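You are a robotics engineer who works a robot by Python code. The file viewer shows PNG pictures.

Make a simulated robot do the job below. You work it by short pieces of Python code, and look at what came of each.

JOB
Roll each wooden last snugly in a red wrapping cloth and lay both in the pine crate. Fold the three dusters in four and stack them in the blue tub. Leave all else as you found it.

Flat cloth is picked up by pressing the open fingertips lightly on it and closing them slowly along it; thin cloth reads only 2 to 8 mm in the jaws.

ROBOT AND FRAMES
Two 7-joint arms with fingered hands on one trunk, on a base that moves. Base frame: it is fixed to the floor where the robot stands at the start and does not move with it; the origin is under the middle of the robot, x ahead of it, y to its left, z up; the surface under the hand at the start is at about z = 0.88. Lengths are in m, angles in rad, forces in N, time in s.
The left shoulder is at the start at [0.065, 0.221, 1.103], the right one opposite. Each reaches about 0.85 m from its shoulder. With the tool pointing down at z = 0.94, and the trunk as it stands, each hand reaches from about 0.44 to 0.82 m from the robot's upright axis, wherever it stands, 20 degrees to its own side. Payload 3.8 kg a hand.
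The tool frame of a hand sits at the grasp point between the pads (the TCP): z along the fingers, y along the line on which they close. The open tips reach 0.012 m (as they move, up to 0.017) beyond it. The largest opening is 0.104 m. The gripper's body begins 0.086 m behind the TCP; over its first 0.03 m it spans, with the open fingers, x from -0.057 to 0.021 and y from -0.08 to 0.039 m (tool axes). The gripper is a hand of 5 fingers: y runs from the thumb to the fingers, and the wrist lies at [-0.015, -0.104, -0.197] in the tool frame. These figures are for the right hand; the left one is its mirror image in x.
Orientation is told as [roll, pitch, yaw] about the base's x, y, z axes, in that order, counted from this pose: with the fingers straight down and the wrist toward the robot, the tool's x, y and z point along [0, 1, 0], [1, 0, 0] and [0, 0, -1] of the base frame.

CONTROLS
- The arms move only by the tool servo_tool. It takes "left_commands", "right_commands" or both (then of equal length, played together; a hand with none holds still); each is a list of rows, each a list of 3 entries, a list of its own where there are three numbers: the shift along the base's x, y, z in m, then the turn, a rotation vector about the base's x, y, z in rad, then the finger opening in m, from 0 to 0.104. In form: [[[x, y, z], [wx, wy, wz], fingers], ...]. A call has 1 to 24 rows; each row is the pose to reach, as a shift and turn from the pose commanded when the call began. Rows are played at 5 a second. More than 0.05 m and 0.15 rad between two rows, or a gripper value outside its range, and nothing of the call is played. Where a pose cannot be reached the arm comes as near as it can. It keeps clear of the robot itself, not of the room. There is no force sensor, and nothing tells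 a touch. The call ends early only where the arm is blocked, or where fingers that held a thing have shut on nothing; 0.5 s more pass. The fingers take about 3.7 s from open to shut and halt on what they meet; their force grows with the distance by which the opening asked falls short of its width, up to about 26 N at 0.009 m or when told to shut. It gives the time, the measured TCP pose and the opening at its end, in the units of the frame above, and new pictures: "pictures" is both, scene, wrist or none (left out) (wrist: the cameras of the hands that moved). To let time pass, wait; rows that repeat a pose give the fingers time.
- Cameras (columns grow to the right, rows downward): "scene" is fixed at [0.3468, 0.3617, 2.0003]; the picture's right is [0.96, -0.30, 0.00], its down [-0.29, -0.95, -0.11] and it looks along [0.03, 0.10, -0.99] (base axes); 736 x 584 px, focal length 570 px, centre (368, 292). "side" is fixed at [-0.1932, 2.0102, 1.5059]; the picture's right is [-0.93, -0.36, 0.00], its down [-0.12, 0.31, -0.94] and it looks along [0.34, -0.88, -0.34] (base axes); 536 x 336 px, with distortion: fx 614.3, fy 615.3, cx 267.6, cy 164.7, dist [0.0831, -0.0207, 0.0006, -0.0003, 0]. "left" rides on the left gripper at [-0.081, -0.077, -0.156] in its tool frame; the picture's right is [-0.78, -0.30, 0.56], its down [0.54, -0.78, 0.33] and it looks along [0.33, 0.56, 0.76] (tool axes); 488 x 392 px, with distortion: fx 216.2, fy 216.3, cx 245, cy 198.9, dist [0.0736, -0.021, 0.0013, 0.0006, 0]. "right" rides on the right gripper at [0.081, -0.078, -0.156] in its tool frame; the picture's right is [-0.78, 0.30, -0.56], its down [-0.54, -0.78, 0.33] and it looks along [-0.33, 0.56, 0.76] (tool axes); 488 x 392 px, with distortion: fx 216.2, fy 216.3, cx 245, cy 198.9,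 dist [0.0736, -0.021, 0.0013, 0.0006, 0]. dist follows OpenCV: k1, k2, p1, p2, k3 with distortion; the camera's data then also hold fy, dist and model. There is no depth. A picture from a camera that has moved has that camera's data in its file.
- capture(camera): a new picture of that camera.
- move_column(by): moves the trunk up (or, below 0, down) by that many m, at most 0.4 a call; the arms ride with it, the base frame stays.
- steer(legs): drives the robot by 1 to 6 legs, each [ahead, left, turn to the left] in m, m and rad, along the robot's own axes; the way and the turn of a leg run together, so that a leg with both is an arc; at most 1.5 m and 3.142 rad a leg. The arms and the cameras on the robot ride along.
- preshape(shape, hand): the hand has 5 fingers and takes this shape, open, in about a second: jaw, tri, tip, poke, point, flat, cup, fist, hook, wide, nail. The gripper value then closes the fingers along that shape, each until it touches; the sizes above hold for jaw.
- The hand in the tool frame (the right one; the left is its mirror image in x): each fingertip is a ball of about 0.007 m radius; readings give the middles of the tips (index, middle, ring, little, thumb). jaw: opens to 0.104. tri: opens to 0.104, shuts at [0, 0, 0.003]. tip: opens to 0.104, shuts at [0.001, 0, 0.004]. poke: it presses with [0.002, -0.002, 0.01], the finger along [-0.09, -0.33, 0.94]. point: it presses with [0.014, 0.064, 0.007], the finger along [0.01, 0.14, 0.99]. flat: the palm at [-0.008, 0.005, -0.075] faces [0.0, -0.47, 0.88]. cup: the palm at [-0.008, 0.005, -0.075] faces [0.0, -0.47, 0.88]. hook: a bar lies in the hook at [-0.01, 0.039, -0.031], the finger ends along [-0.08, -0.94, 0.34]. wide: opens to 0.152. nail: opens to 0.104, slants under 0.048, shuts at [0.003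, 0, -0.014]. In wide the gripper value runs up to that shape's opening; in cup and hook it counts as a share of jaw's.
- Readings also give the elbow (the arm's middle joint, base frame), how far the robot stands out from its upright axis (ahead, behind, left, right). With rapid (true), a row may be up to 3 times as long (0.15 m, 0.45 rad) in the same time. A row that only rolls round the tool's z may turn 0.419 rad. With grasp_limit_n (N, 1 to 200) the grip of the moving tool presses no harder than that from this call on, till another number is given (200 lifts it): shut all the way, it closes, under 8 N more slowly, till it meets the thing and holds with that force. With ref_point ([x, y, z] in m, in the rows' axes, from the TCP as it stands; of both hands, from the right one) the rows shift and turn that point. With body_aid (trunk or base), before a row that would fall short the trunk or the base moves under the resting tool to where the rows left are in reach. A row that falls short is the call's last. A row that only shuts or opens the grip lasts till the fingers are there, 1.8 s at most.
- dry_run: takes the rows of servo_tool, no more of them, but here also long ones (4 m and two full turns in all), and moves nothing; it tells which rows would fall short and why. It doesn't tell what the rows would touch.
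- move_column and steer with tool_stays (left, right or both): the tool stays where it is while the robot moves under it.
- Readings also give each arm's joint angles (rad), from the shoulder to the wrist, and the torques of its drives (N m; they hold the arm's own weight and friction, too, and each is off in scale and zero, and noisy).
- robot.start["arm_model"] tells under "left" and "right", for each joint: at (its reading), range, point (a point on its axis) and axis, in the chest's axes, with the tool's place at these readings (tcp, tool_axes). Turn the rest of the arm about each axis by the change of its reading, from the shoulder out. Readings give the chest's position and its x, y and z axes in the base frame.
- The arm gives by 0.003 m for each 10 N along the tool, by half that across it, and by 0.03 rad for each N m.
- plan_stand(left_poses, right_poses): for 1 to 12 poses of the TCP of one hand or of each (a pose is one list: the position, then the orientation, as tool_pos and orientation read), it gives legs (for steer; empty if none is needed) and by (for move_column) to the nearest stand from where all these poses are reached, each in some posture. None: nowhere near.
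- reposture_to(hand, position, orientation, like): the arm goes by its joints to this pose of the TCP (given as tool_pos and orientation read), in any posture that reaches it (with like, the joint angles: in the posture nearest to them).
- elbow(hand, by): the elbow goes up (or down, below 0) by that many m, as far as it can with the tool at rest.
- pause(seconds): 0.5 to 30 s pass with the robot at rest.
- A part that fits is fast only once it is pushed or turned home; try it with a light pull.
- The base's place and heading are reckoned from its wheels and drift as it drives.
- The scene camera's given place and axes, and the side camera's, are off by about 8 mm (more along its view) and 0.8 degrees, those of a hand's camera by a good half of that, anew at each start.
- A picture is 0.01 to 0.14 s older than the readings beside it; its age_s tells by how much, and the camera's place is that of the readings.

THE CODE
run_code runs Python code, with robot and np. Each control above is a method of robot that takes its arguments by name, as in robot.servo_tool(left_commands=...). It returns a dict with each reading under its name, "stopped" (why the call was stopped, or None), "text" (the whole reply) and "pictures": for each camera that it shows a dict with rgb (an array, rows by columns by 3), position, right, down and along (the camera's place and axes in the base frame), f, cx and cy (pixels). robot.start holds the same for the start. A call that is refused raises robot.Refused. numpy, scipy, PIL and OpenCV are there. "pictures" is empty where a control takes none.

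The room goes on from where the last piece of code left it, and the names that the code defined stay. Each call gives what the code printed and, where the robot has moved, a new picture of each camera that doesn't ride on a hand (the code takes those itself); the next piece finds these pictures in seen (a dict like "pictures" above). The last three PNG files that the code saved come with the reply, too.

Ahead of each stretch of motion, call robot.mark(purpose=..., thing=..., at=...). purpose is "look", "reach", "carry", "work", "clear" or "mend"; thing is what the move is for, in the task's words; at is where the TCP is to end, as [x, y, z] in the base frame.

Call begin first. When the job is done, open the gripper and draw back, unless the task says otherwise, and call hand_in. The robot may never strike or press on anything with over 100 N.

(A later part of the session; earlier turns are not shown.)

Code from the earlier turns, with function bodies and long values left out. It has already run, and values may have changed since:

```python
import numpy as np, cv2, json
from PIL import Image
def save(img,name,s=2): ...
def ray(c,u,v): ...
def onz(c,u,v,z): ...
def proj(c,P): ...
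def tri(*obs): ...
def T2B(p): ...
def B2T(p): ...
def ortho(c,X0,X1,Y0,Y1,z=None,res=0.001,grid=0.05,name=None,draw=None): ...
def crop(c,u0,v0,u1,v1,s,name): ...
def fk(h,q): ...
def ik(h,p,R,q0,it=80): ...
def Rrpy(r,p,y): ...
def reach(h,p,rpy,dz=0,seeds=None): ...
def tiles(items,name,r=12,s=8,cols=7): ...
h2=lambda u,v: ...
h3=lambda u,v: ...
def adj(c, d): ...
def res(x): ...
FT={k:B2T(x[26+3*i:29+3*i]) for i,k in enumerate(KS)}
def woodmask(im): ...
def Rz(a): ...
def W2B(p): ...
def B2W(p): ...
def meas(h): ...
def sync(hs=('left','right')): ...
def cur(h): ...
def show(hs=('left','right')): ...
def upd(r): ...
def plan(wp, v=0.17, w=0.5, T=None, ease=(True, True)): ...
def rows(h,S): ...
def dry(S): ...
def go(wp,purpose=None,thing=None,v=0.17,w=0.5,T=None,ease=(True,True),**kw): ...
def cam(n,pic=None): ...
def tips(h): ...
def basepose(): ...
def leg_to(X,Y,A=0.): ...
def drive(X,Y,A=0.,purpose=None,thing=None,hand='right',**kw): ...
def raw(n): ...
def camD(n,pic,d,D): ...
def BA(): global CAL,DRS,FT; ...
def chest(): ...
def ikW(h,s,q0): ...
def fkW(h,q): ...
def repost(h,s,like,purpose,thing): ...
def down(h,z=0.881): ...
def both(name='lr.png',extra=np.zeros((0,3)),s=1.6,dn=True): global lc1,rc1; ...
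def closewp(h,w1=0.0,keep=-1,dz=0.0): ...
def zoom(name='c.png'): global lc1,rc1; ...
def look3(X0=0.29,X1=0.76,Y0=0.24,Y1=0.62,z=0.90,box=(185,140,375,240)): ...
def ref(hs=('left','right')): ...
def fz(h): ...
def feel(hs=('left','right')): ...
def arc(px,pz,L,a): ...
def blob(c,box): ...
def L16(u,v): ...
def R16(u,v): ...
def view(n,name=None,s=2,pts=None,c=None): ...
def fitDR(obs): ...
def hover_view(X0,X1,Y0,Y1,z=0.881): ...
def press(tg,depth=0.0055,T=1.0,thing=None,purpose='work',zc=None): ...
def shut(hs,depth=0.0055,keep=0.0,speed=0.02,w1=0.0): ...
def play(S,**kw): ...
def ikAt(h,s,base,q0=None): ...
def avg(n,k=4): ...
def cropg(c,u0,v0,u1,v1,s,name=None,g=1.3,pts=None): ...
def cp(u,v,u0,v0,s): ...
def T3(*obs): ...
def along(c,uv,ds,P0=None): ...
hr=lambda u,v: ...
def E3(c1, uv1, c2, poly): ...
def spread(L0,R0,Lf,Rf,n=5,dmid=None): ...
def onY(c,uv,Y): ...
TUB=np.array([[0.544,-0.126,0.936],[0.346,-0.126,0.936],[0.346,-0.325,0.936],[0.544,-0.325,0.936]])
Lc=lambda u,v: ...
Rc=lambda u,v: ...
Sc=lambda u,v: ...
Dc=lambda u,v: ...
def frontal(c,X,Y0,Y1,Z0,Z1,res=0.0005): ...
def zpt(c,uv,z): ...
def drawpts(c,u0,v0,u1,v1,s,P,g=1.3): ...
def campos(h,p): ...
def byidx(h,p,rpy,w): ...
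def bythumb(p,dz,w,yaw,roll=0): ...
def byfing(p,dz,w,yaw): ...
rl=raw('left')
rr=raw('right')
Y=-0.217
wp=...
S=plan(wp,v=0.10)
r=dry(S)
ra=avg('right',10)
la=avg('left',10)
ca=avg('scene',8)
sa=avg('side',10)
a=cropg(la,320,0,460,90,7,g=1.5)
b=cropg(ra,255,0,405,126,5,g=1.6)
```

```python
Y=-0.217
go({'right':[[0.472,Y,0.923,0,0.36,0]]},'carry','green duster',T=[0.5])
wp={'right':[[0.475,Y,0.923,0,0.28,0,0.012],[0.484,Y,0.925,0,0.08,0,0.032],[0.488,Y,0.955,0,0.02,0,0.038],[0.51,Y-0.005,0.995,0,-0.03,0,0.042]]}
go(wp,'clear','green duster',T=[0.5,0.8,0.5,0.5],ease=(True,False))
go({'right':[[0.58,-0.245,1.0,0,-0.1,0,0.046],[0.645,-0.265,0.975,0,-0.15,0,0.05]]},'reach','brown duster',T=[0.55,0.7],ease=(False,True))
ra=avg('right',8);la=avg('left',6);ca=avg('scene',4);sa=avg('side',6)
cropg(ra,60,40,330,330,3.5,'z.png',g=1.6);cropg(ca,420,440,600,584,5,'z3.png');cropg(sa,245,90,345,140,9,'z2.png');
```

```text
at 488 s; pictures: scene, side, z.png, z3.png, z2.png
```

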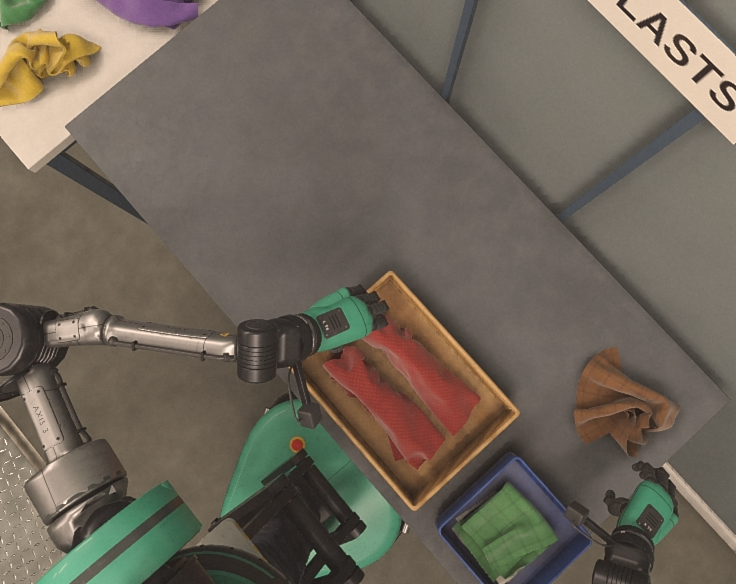

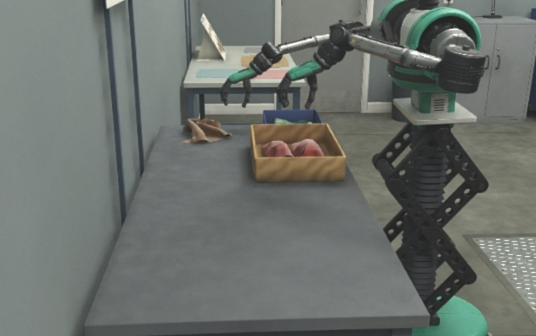

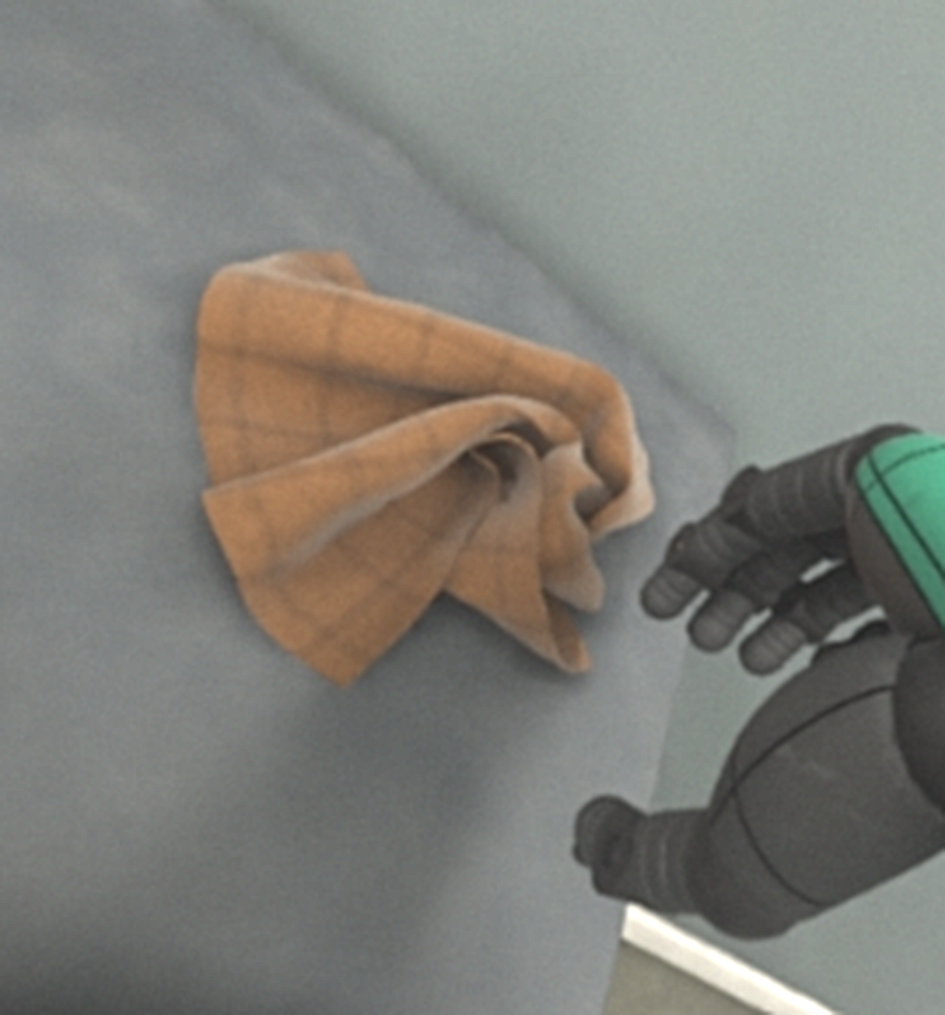

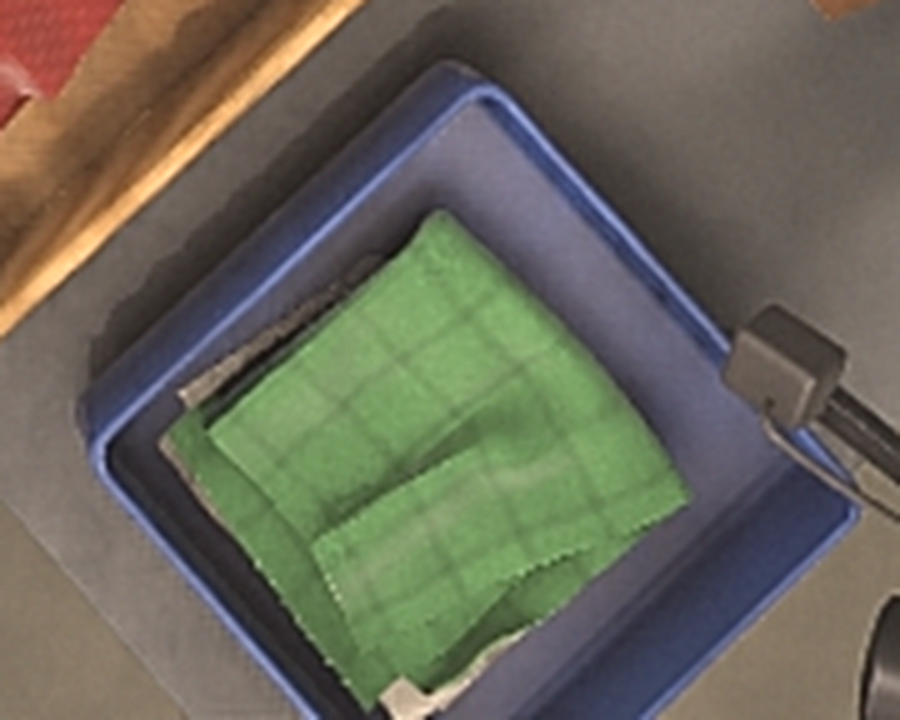

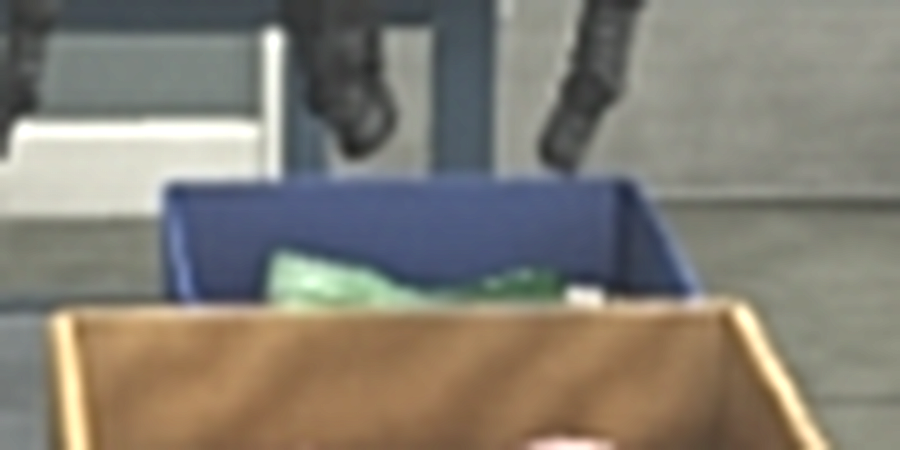

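```python
S8=lambda u,v:cp(u,v,560,335,8);R3=lambda u,v:cp(u,v,60,40,3.5);L7=lambda u,v:cp(u,v,320,0,7)
print('A',T3((ra,R3(345,688)),(ca,S8(210,878)),(la,L7(834,288))))
print('C',T3((ra,R3(593,665)),(ca,S8(620,972))))
print('Cfold',T3((ra,R3(563,668)),(ca,S8(545,960)),(la,L7(875,35))))
print('Cedge',T3((ra,R3(545,590)),(ca,S8(540,838))))
print('notch',T3((ra,R3(445,592)),(ca,S8(400,780)),(la,L7(698,213))))
print('pleat',T3((ra,R3(204,495)),(ca,S8(115,600)),(la,L7(517,425))))
print('D?',T3((ra,R3(597,610)),(ca,S8(690,878))))
print('B',T3((ra,R3(345,253)),(ca,S8(455,97)),(la,L7(66,468))))
o1=ortho(ra,0.62,0.88,-0.33,-0.07,z=0.881,res=0.0003,grid=0.02);o2=ortho(ca,0.62,0.88,-0.33,-0.07,z=0.881,res=0.0003,grid=0.02)
Image.fromarray(np.clip(np.hstack([o1*1.6,o2*1.2]),0,255).astype('u1')).save('o.png');cropg(ra,140,140,260,250,9,'z.png',g=1.7);
```

```text
A (array([ 0.6608, -0.2109,  0.8797]), array([0.0029, 0.0031, 0.0032]))
C (array([ 0.72 , -0.295,  0.874]), array([0.002, 0.002]))
Cfold (array([ 0.7049, -0.2755,  0.8894]), array([0.0038, 0.0013, 0.0034]))
Cedge (array([ 0.723 , -0.2539,  0.8947]), array([0.0001, 0.0001]))
notch (array([ 0.7091, -0.2238,  0.8844]), array([0.0033, 0.0021, 0.0023]))
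pleat (array([ 0.6867, -0.1443,  0.8958]), array([0.0029, 0.0027, 0.0044]))
D? (array([ 0.7486, -0.2906,  0.8712]), array([0.0029, 0.0029]))
B (array([ 0.8365, -0.1178,  0.8781]), array([0.0026, 0.0022, 0.004 ]))
at 488 s; pictures: o.png, z.png
```

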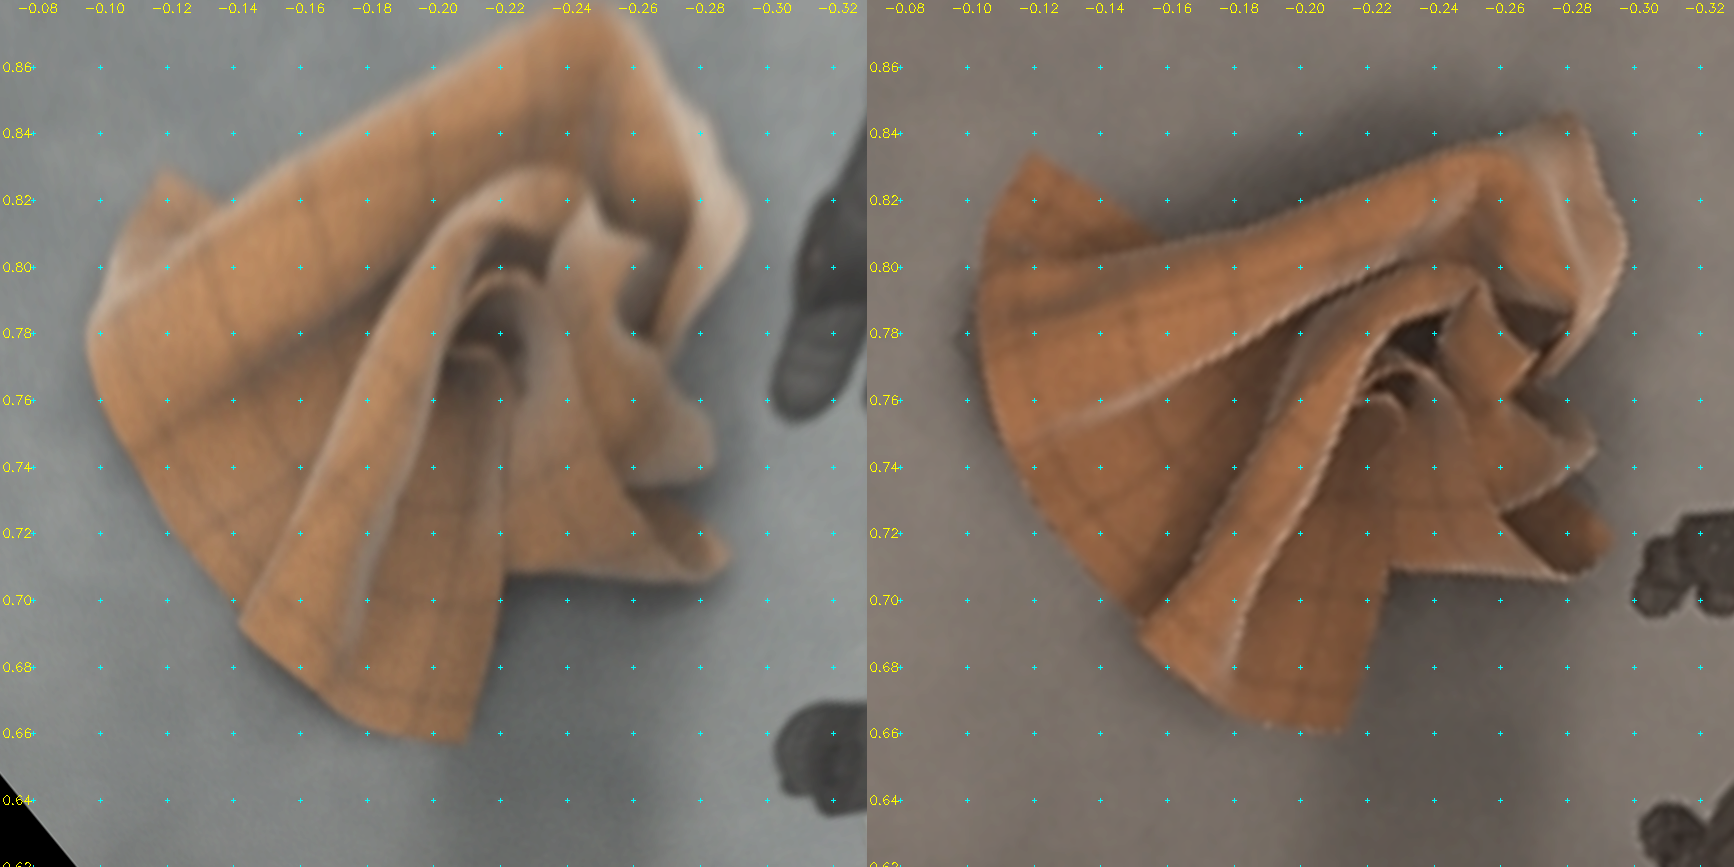

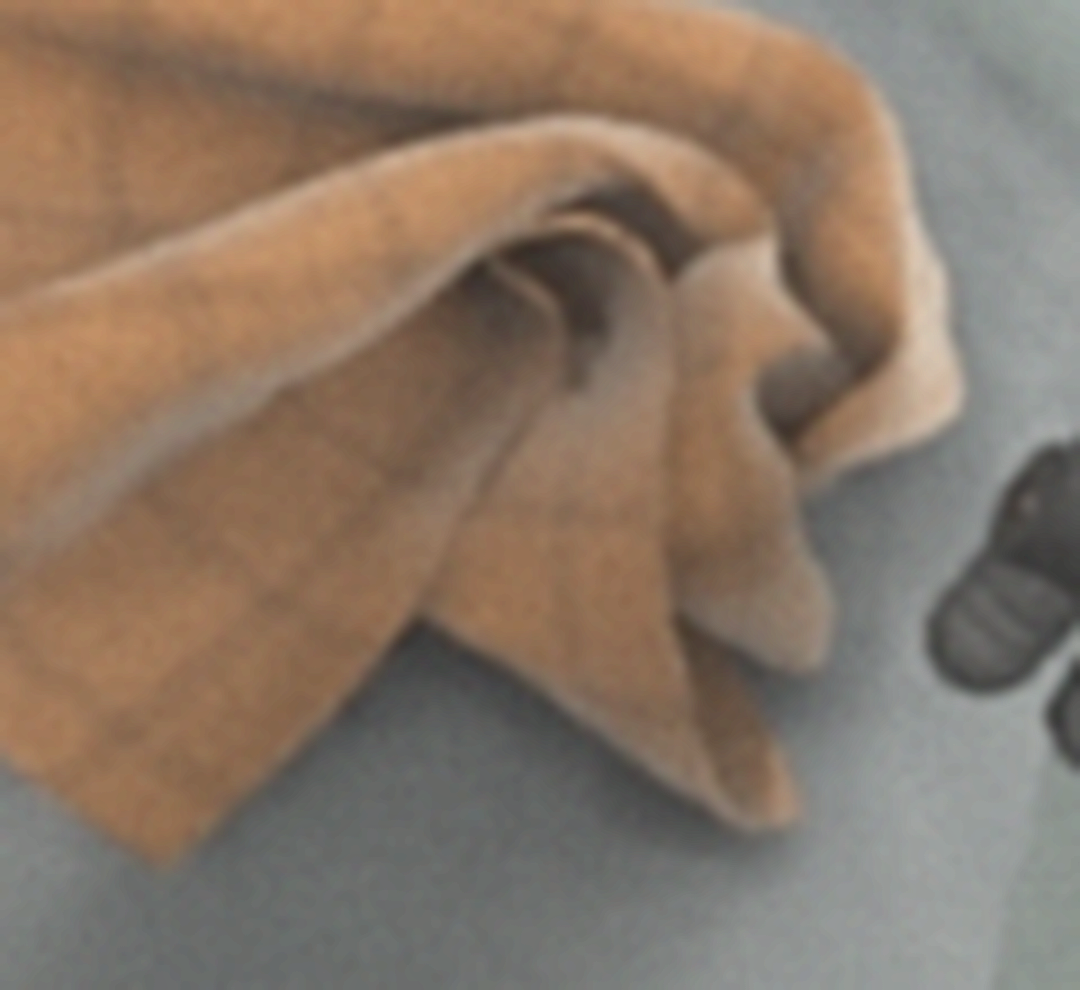

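```python
from scipy.ndimage import map_coordinates
def chroma(c):
    im=np.asarray(c['rgb']).astype('f4');return (im[...,0]-im[...,2])/(im.sum(-1)+10)
chr_=chroma(ra);chs=chroma(ca)
cropg(la,385,30,445,70,18,'z.png',g=1.6)
for uv in [(520,427),(545,411),(575,397),(605,388),(640,386),(680,382),(730,360),(790,322)]:
    zs=np.arange(0.915,0.868,-0.0005);P=np.array([zpt(la,L7(*uv),z) for z in zs]);out=[]
    for c,ch,th in((ra,chr_,0.10),(ca,chs,0.17)):
        u=proj(c,T2B(P));v=map_coordinates(ch,[u[:,1],u[:,0]],order=1);i=np.argmax(v>th);out.append(P[i].round(4))
    print(uv,out)
print(chr_[200,140],chr_[260,140],chs[420,595],chs[460,580])
print(T3((ra,R3(665,592)),(ca,np.array([637,467.]))),tips('right'))
```

```text
(520, 427) [array([ 0.6902, -0.1426,  0.8955]), array([ 0.6952, -0.1478,  0.89  ])]
(545, 411) [array([ 0.6853, -0.1454,  0.8985]), array([ 0.6876, -0.1478,  0.896 ])]
(575, 397) [array([ 0.6779, -0.1467,  0.9025]), array([ 0.6815, -0.1506,  0.8985])]
(605, 388) [array([ 0.6734, -0.1509,  0.902 ]), array([ 0.6774, -0.1553,  0.8975])]
(640, 386) [array([ 0.6704, -0.1581,  0.8965]), array([ 0.6747, -0.1631,  0.8915])]
(680, 382) [array([ 0.6668, -0.1661,  0.891 ]), array([ 0.6726, -0.1731,  0.884 ])]
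(730, 360) [array([ 0.6607, -0.174 ,  0.891 ]), array([ 0.6664, -0.1811,  0.884 ])]
(790, 322) [array([ 0.6551, -0.1849,  0.8925]), array([ 0.6628, -0.1949,  0.883 ])]
0.13181818 -0.004608295 0.2238806 0.051282052
(array([ 0.6845, -0.265 ,  0.9739]), array([0.0027, 0.0027])) [[ 0.6766 -0.257   0.9774]
 [ 0.6775 -0.2737  0.9762]
 [ 0.6766 -0.2908  0.9809]
 [ 0.677  -0.3068  0.9925]
 [ 0.6141 -0.2629  0.9687]]
at 488 s; pictures: z.png
```

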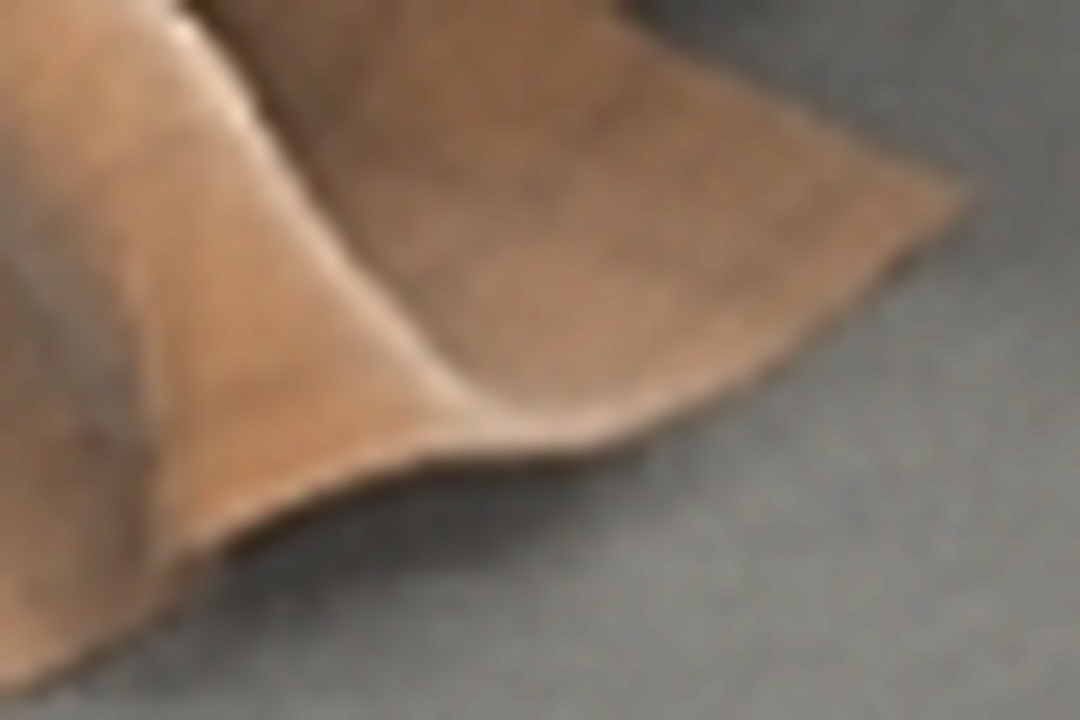

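```python
A_=np.array([0.657,-0.209]);yw=0.58;dg=np.array([np.cos(yw),np.sin(yw)]);pt=A_+dg*0.021
wp={'right':[[0.66,-0.225,0.945,0,-0.05,0.35,0.047],[pt[0],pt[1],0.912,0,0,yw,0.046]]}
S=plan(wp,v=0.1);r=dry(S)
if 'every row' in r['text']:
    go(wp,'reach','brown duster',v=0.1)
ra=avg('right',6);la=avg('left',4);ca=avg('scene',2)
both('lr.png',s=2,dn=True);print(tips('right'))
ortho(ra,0.62,0.76,-0.28,-0.12,z=0.881,res=0.0002,grid=0.02,name='o.png',draw=tips('right')[[0,1,2,4]]);cropg(la,360,0,470,80,9,'z.png',g=1.6);
```

```text
DRY 6 every row is in reach
right fingertips at the last pose, as now bent (base frame): [[0.7, 0.132, 0.909], [0.715, 0.124, 0.909], [0.73, 0.115, 0.913], [0.743, 0.109, 0.925], [0.672, 0.075, 0.91]]
[[ 0.6975 -0.173   0.9094]
 [ 0.705  -0.1884  0.9085]
 [ 0.7168 -0.2011  0.9129]
 [ 0.726  -0.2137  0.9248]
 [ 0.6488 -0.2123  0.9103]]
at 489 s; pictures: scene, side, lr.png, o.png, z.png
```

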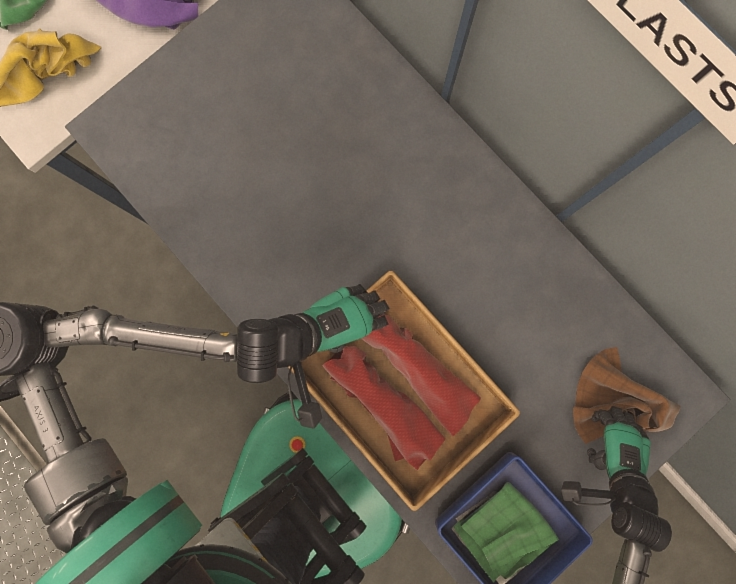

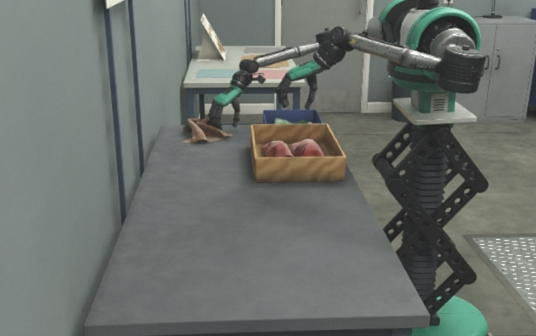

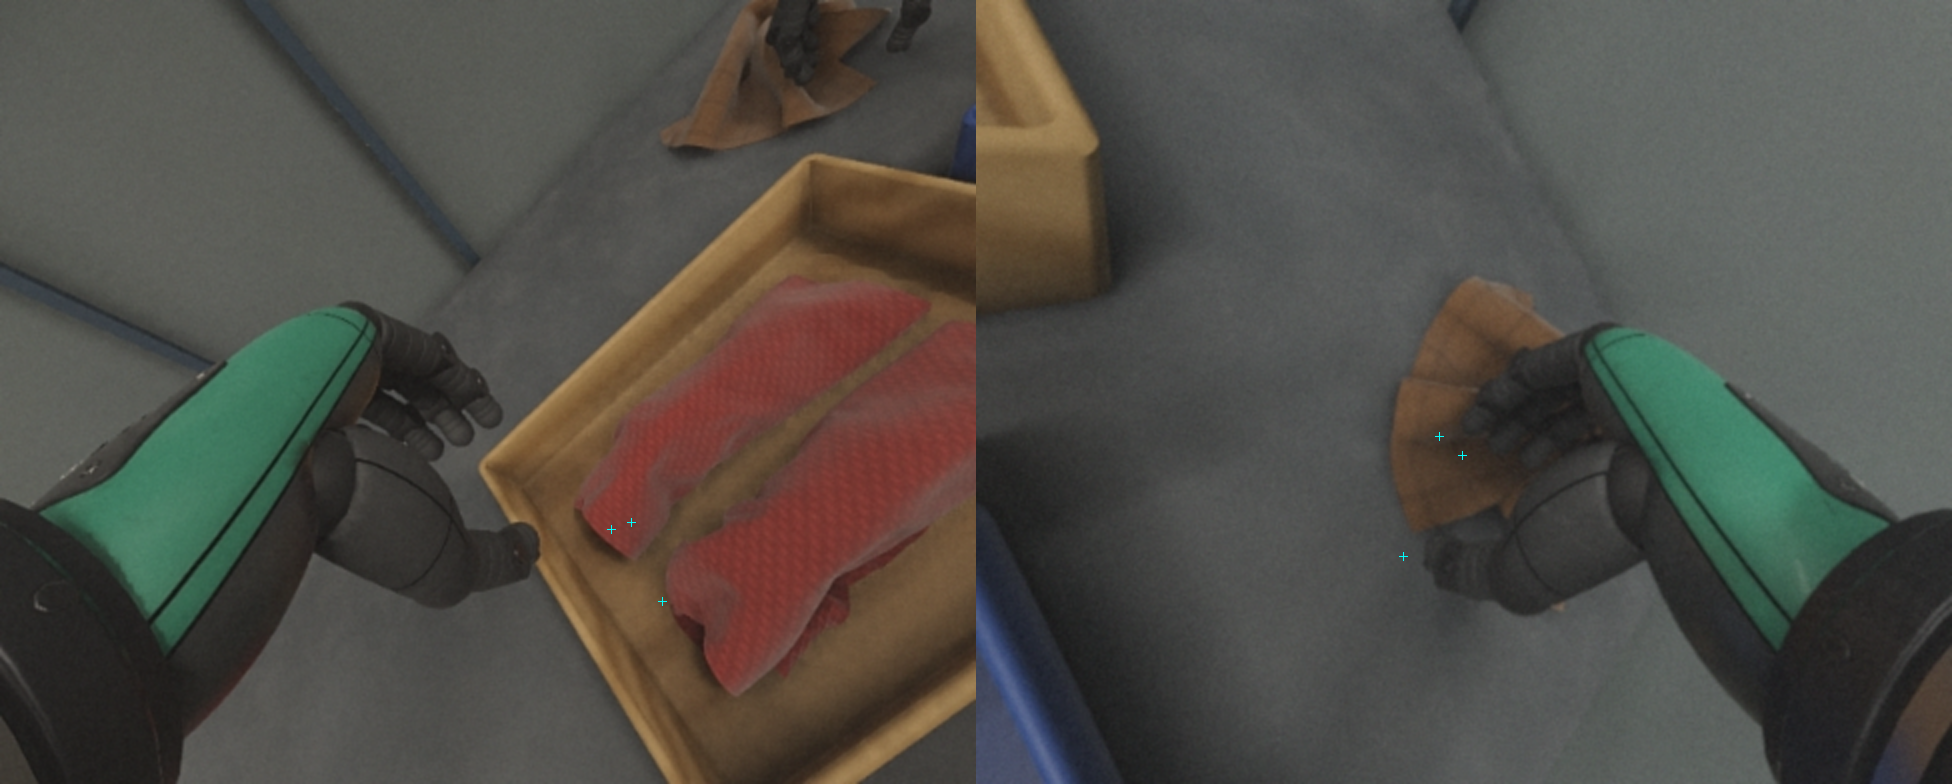

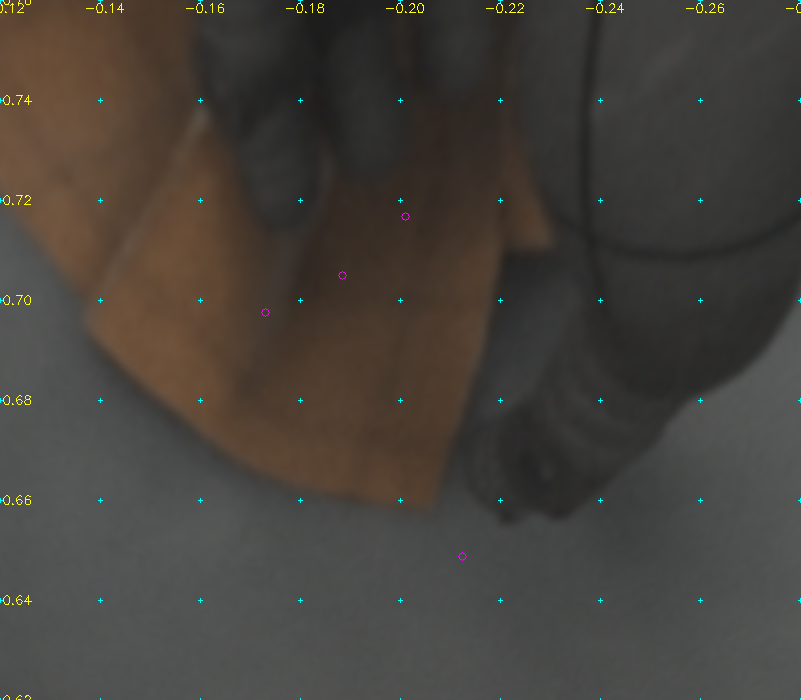

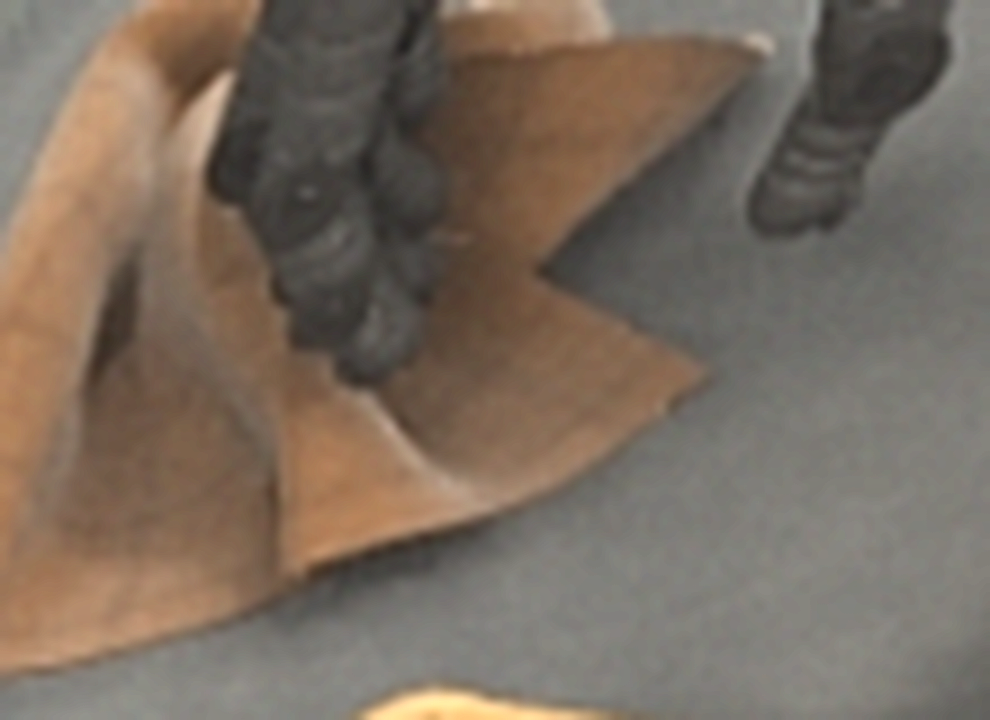

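```python
ref(['right'])
go({'right':[[0.6785,-0.2005,0.902,0,0.01,0.30,0.046],[0.6785,-0.2005,0.886,0,0.01,0.27,0.046]]},'reach','brown duster',T=[0.6,0.7]);feel(['right'])
shut(['right'],depth=0.005,keep=-1,w1=0.016)
ra=avg('right',6);la=avg('left',6)
a=cropg(la,370,0,470,80,9,g=1.7);b=cropg(ra,180,180,330,300,6,g=1.9);Image.fromarray(np.hstack([a,b])).save('z.png');print(tips('right'))
```

```text
right z 0.8903 err mm [  0.5   2.5   4.3   0.  -12.   -4.2] w 0.047 Fz 6.0 tipz [0.8857 0.8863 0.8878] y [ 0.0303  0.029  -0.0311]
right z 0.8879 err mm [ 0.4  1.9  2.6 -2.  -6.  -4.2] w 0.0154 Fz 3.3 tipz [0.8849 0.8877 0.8909] y [0.0104 0.0105 0.0019]
[[ 0.6727 -0.1936  0.8849]
 [ 0.6775 -0.2108  0.8877]
 [ 0.6846 -0.2263  0.8878]
 [ 0.6903 -0.2405  0.8996]
 [ 0.666  -0.2012  0.8909]]
at 494 s; pictures: scene, side, z.png
```

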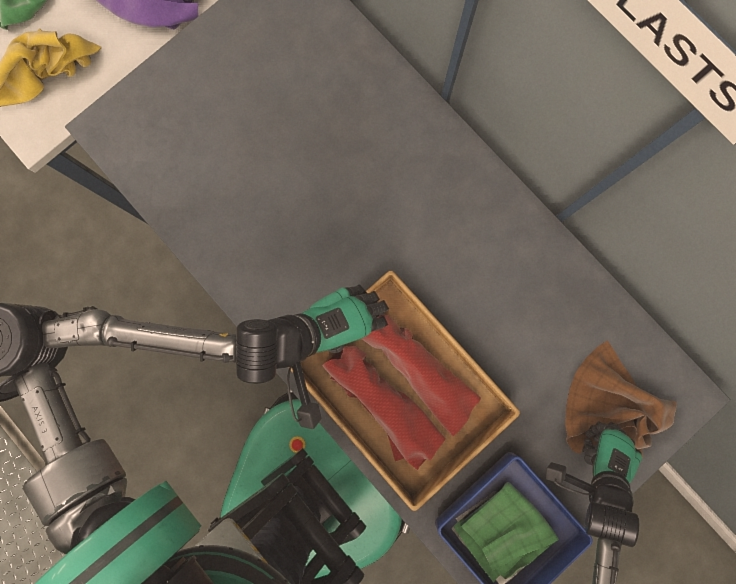

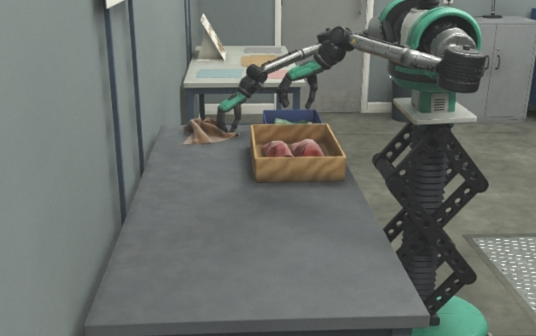

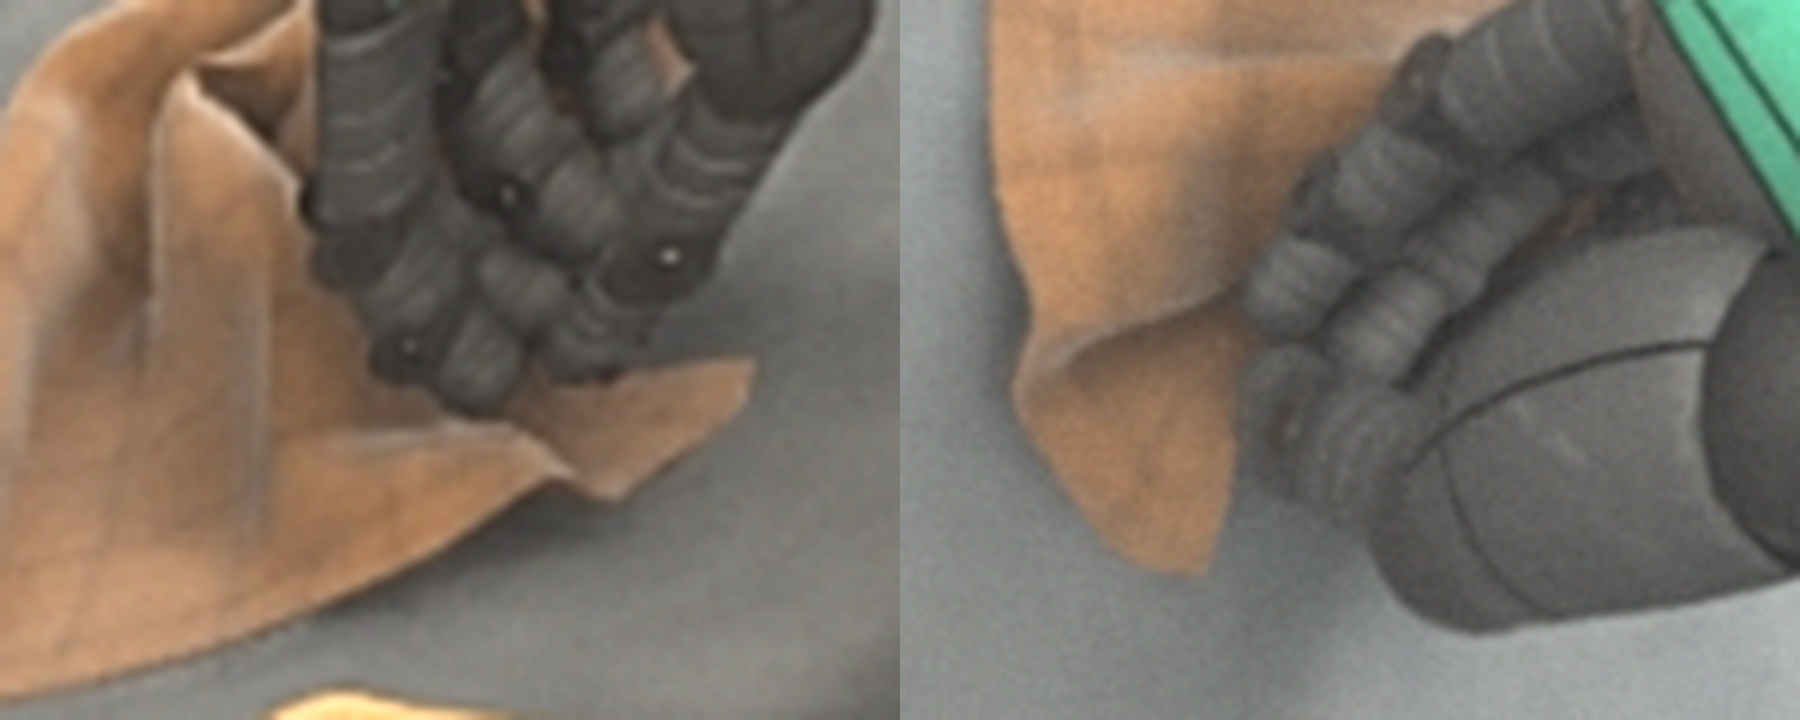

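```python
go({'right':[[0.665,-0.204,0.903,0,0,0.25,0.022],[0.652,-0.20,0.925,0,-0.1,0.15,0.05]]},'mend','brown duster',T=[0.5,1.0])
ra=avg('right',8);la=avg('left',10);ca=avg('scene',4);sa=avg('side',8)
a=cropg(la,385,10,475,90,10,g=1.7);b=cropg(ra,150,170,290,310,5.72,g=1.9);Image.fromarray(np.hstack([a,b[:800]])).save('z.png');print(tips('right'))
ortho(ra,0.60,0.74,-0.26,-0.10,z=0.881,res=0.0002,grid=0.02,name='o.png',draw=tips('right')[[0,1,2,4]]);cropg(sa,180,105,260,150,13,'z3.png');
```

```text
[[ 0.6836 -0.1867  0.9259]
 [ 0.6855 -0.2041  0.9255]
 [ 0.6874 -0.2217  0.9302]
 [ 0.6918 -0.2346  0.9419]
 [ 0.6215 -0.2031  0.9203]]
at 496 s; pictures: scene, side, z.png, o.png, z3.png
```

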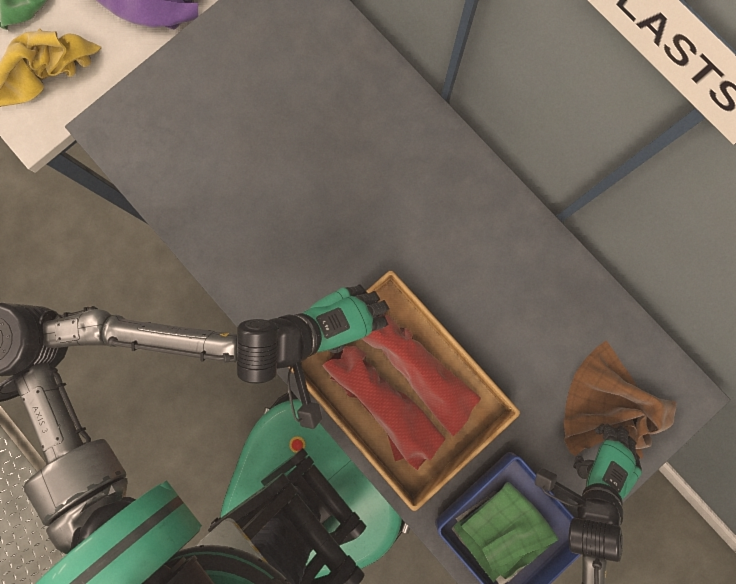

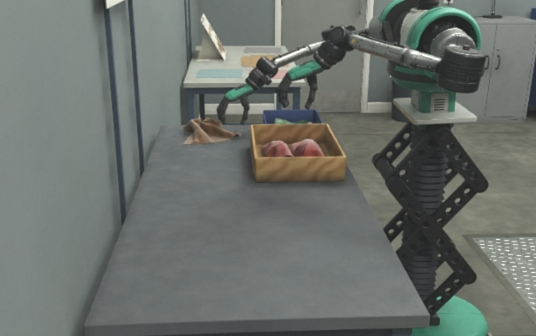

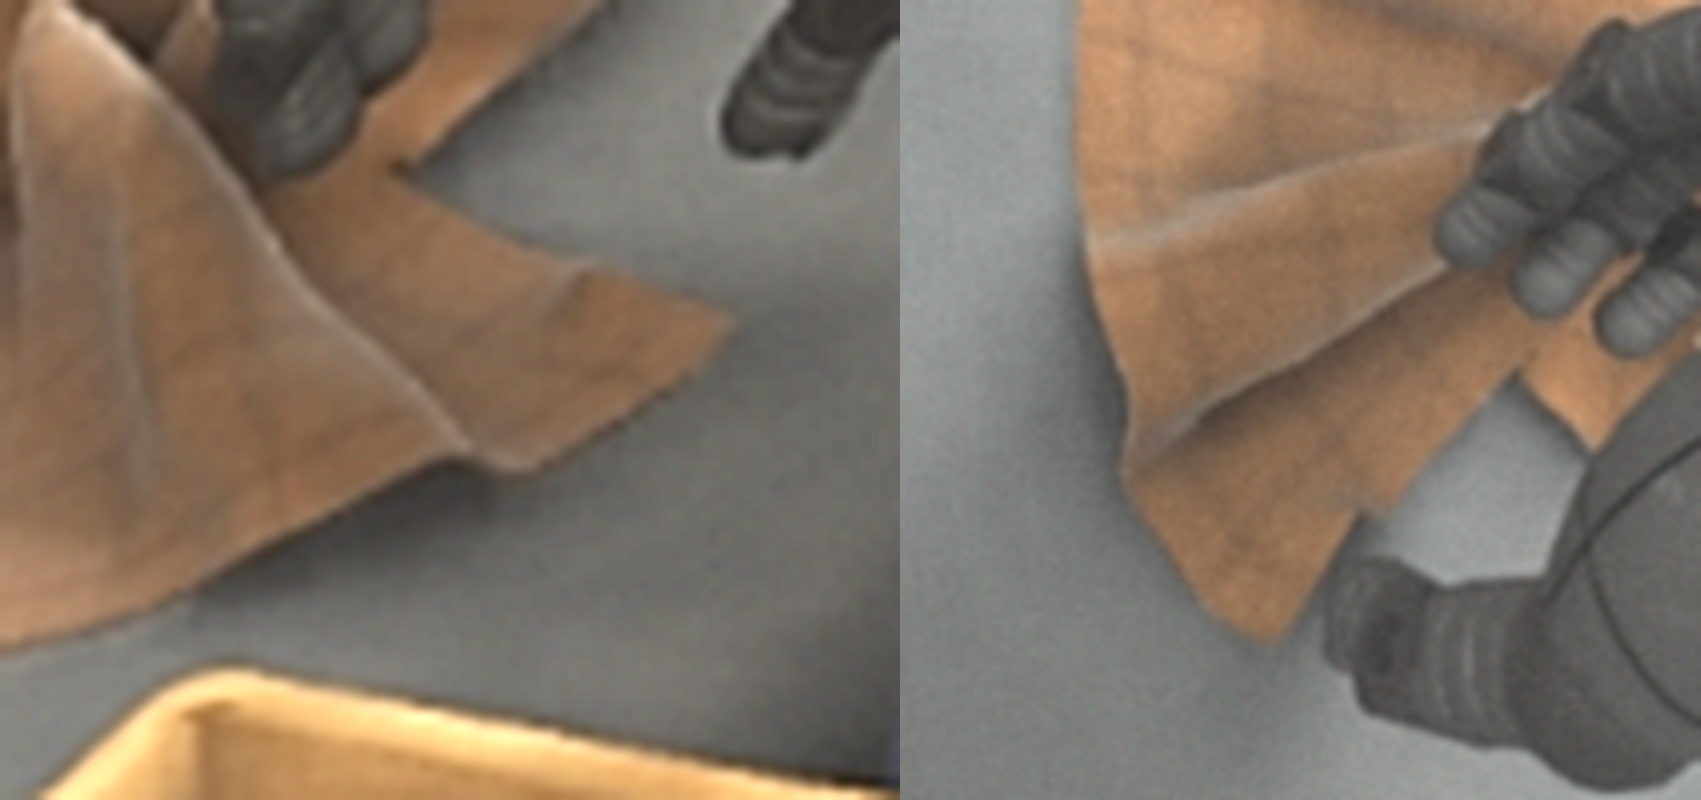

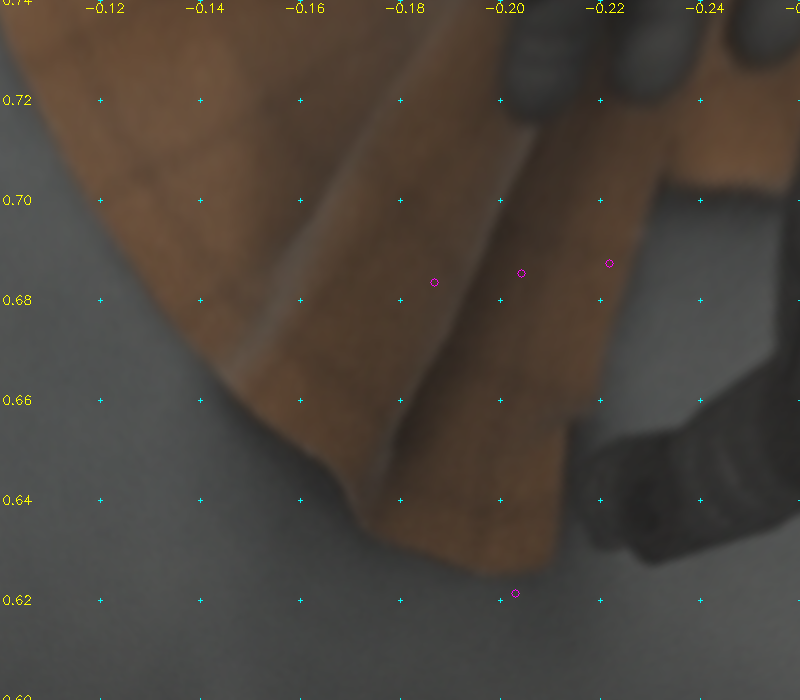

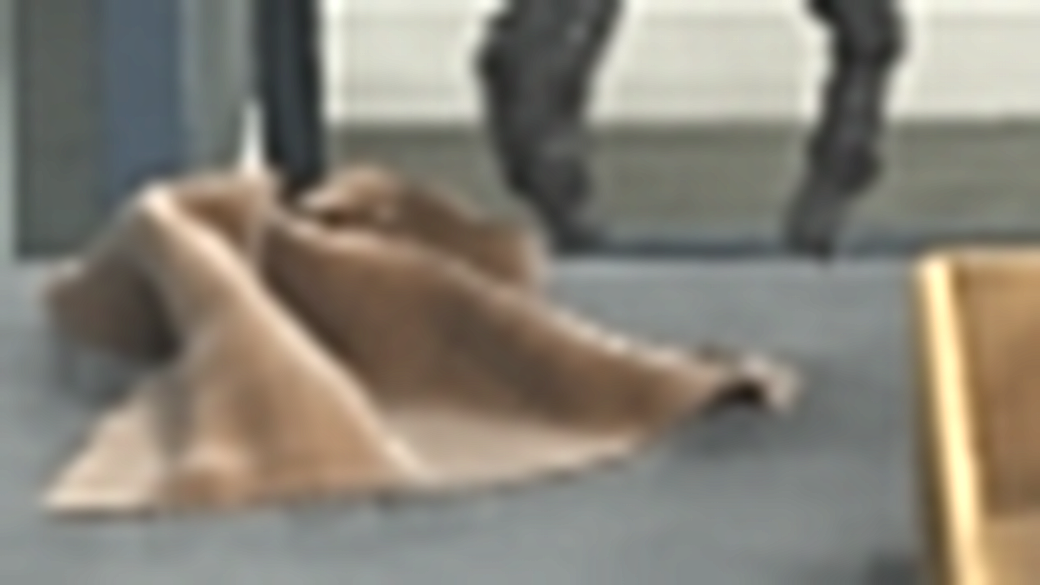

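```python
Tb=[0.634,-0.201];yw=-0.13
go({'right':[bythumb(Tb+[0.902],-0.003,0.043,yw+0.05)]},'reach','brown duster',T=[0.7],ease=(True,False));ref(['right'])
go({'right':[bythumb(Tb+[0.881],-0.002,0.042,yw)]},T=[0.7],ease=(False,True));feel(['right']);print(tips('right'))
ra=avg('right',4);la=avg('left',6)
a=cropg(la,385,10,475,90,10,g=1.7);b=cropg(ra,170,170,310,310,5.72,g=1.9);Image.fromarray(np.hstack([a,b[:800]])).save('z.png')
```

```text
right z 0.8910 err mm [ 0.3  2.2  5.6  0.  -2.9 -4.2] w 0.0432 Fz 7.6 tipz [0.8878 0.8874 0.8864] y [ 0.0284  0.0294 -0.0291]
[[ 0.6921 -0.1997  0.8878]
 [ 0.6907 -0.2181  0.8874]
 [ 0.6876 -0.2341  0.8915]
 [ 0.6873 -0.2493  0.9036]
 [ 0.6342 -0.1992  0.8864]]
at 499 s; pictures: scene, side, z.png
```

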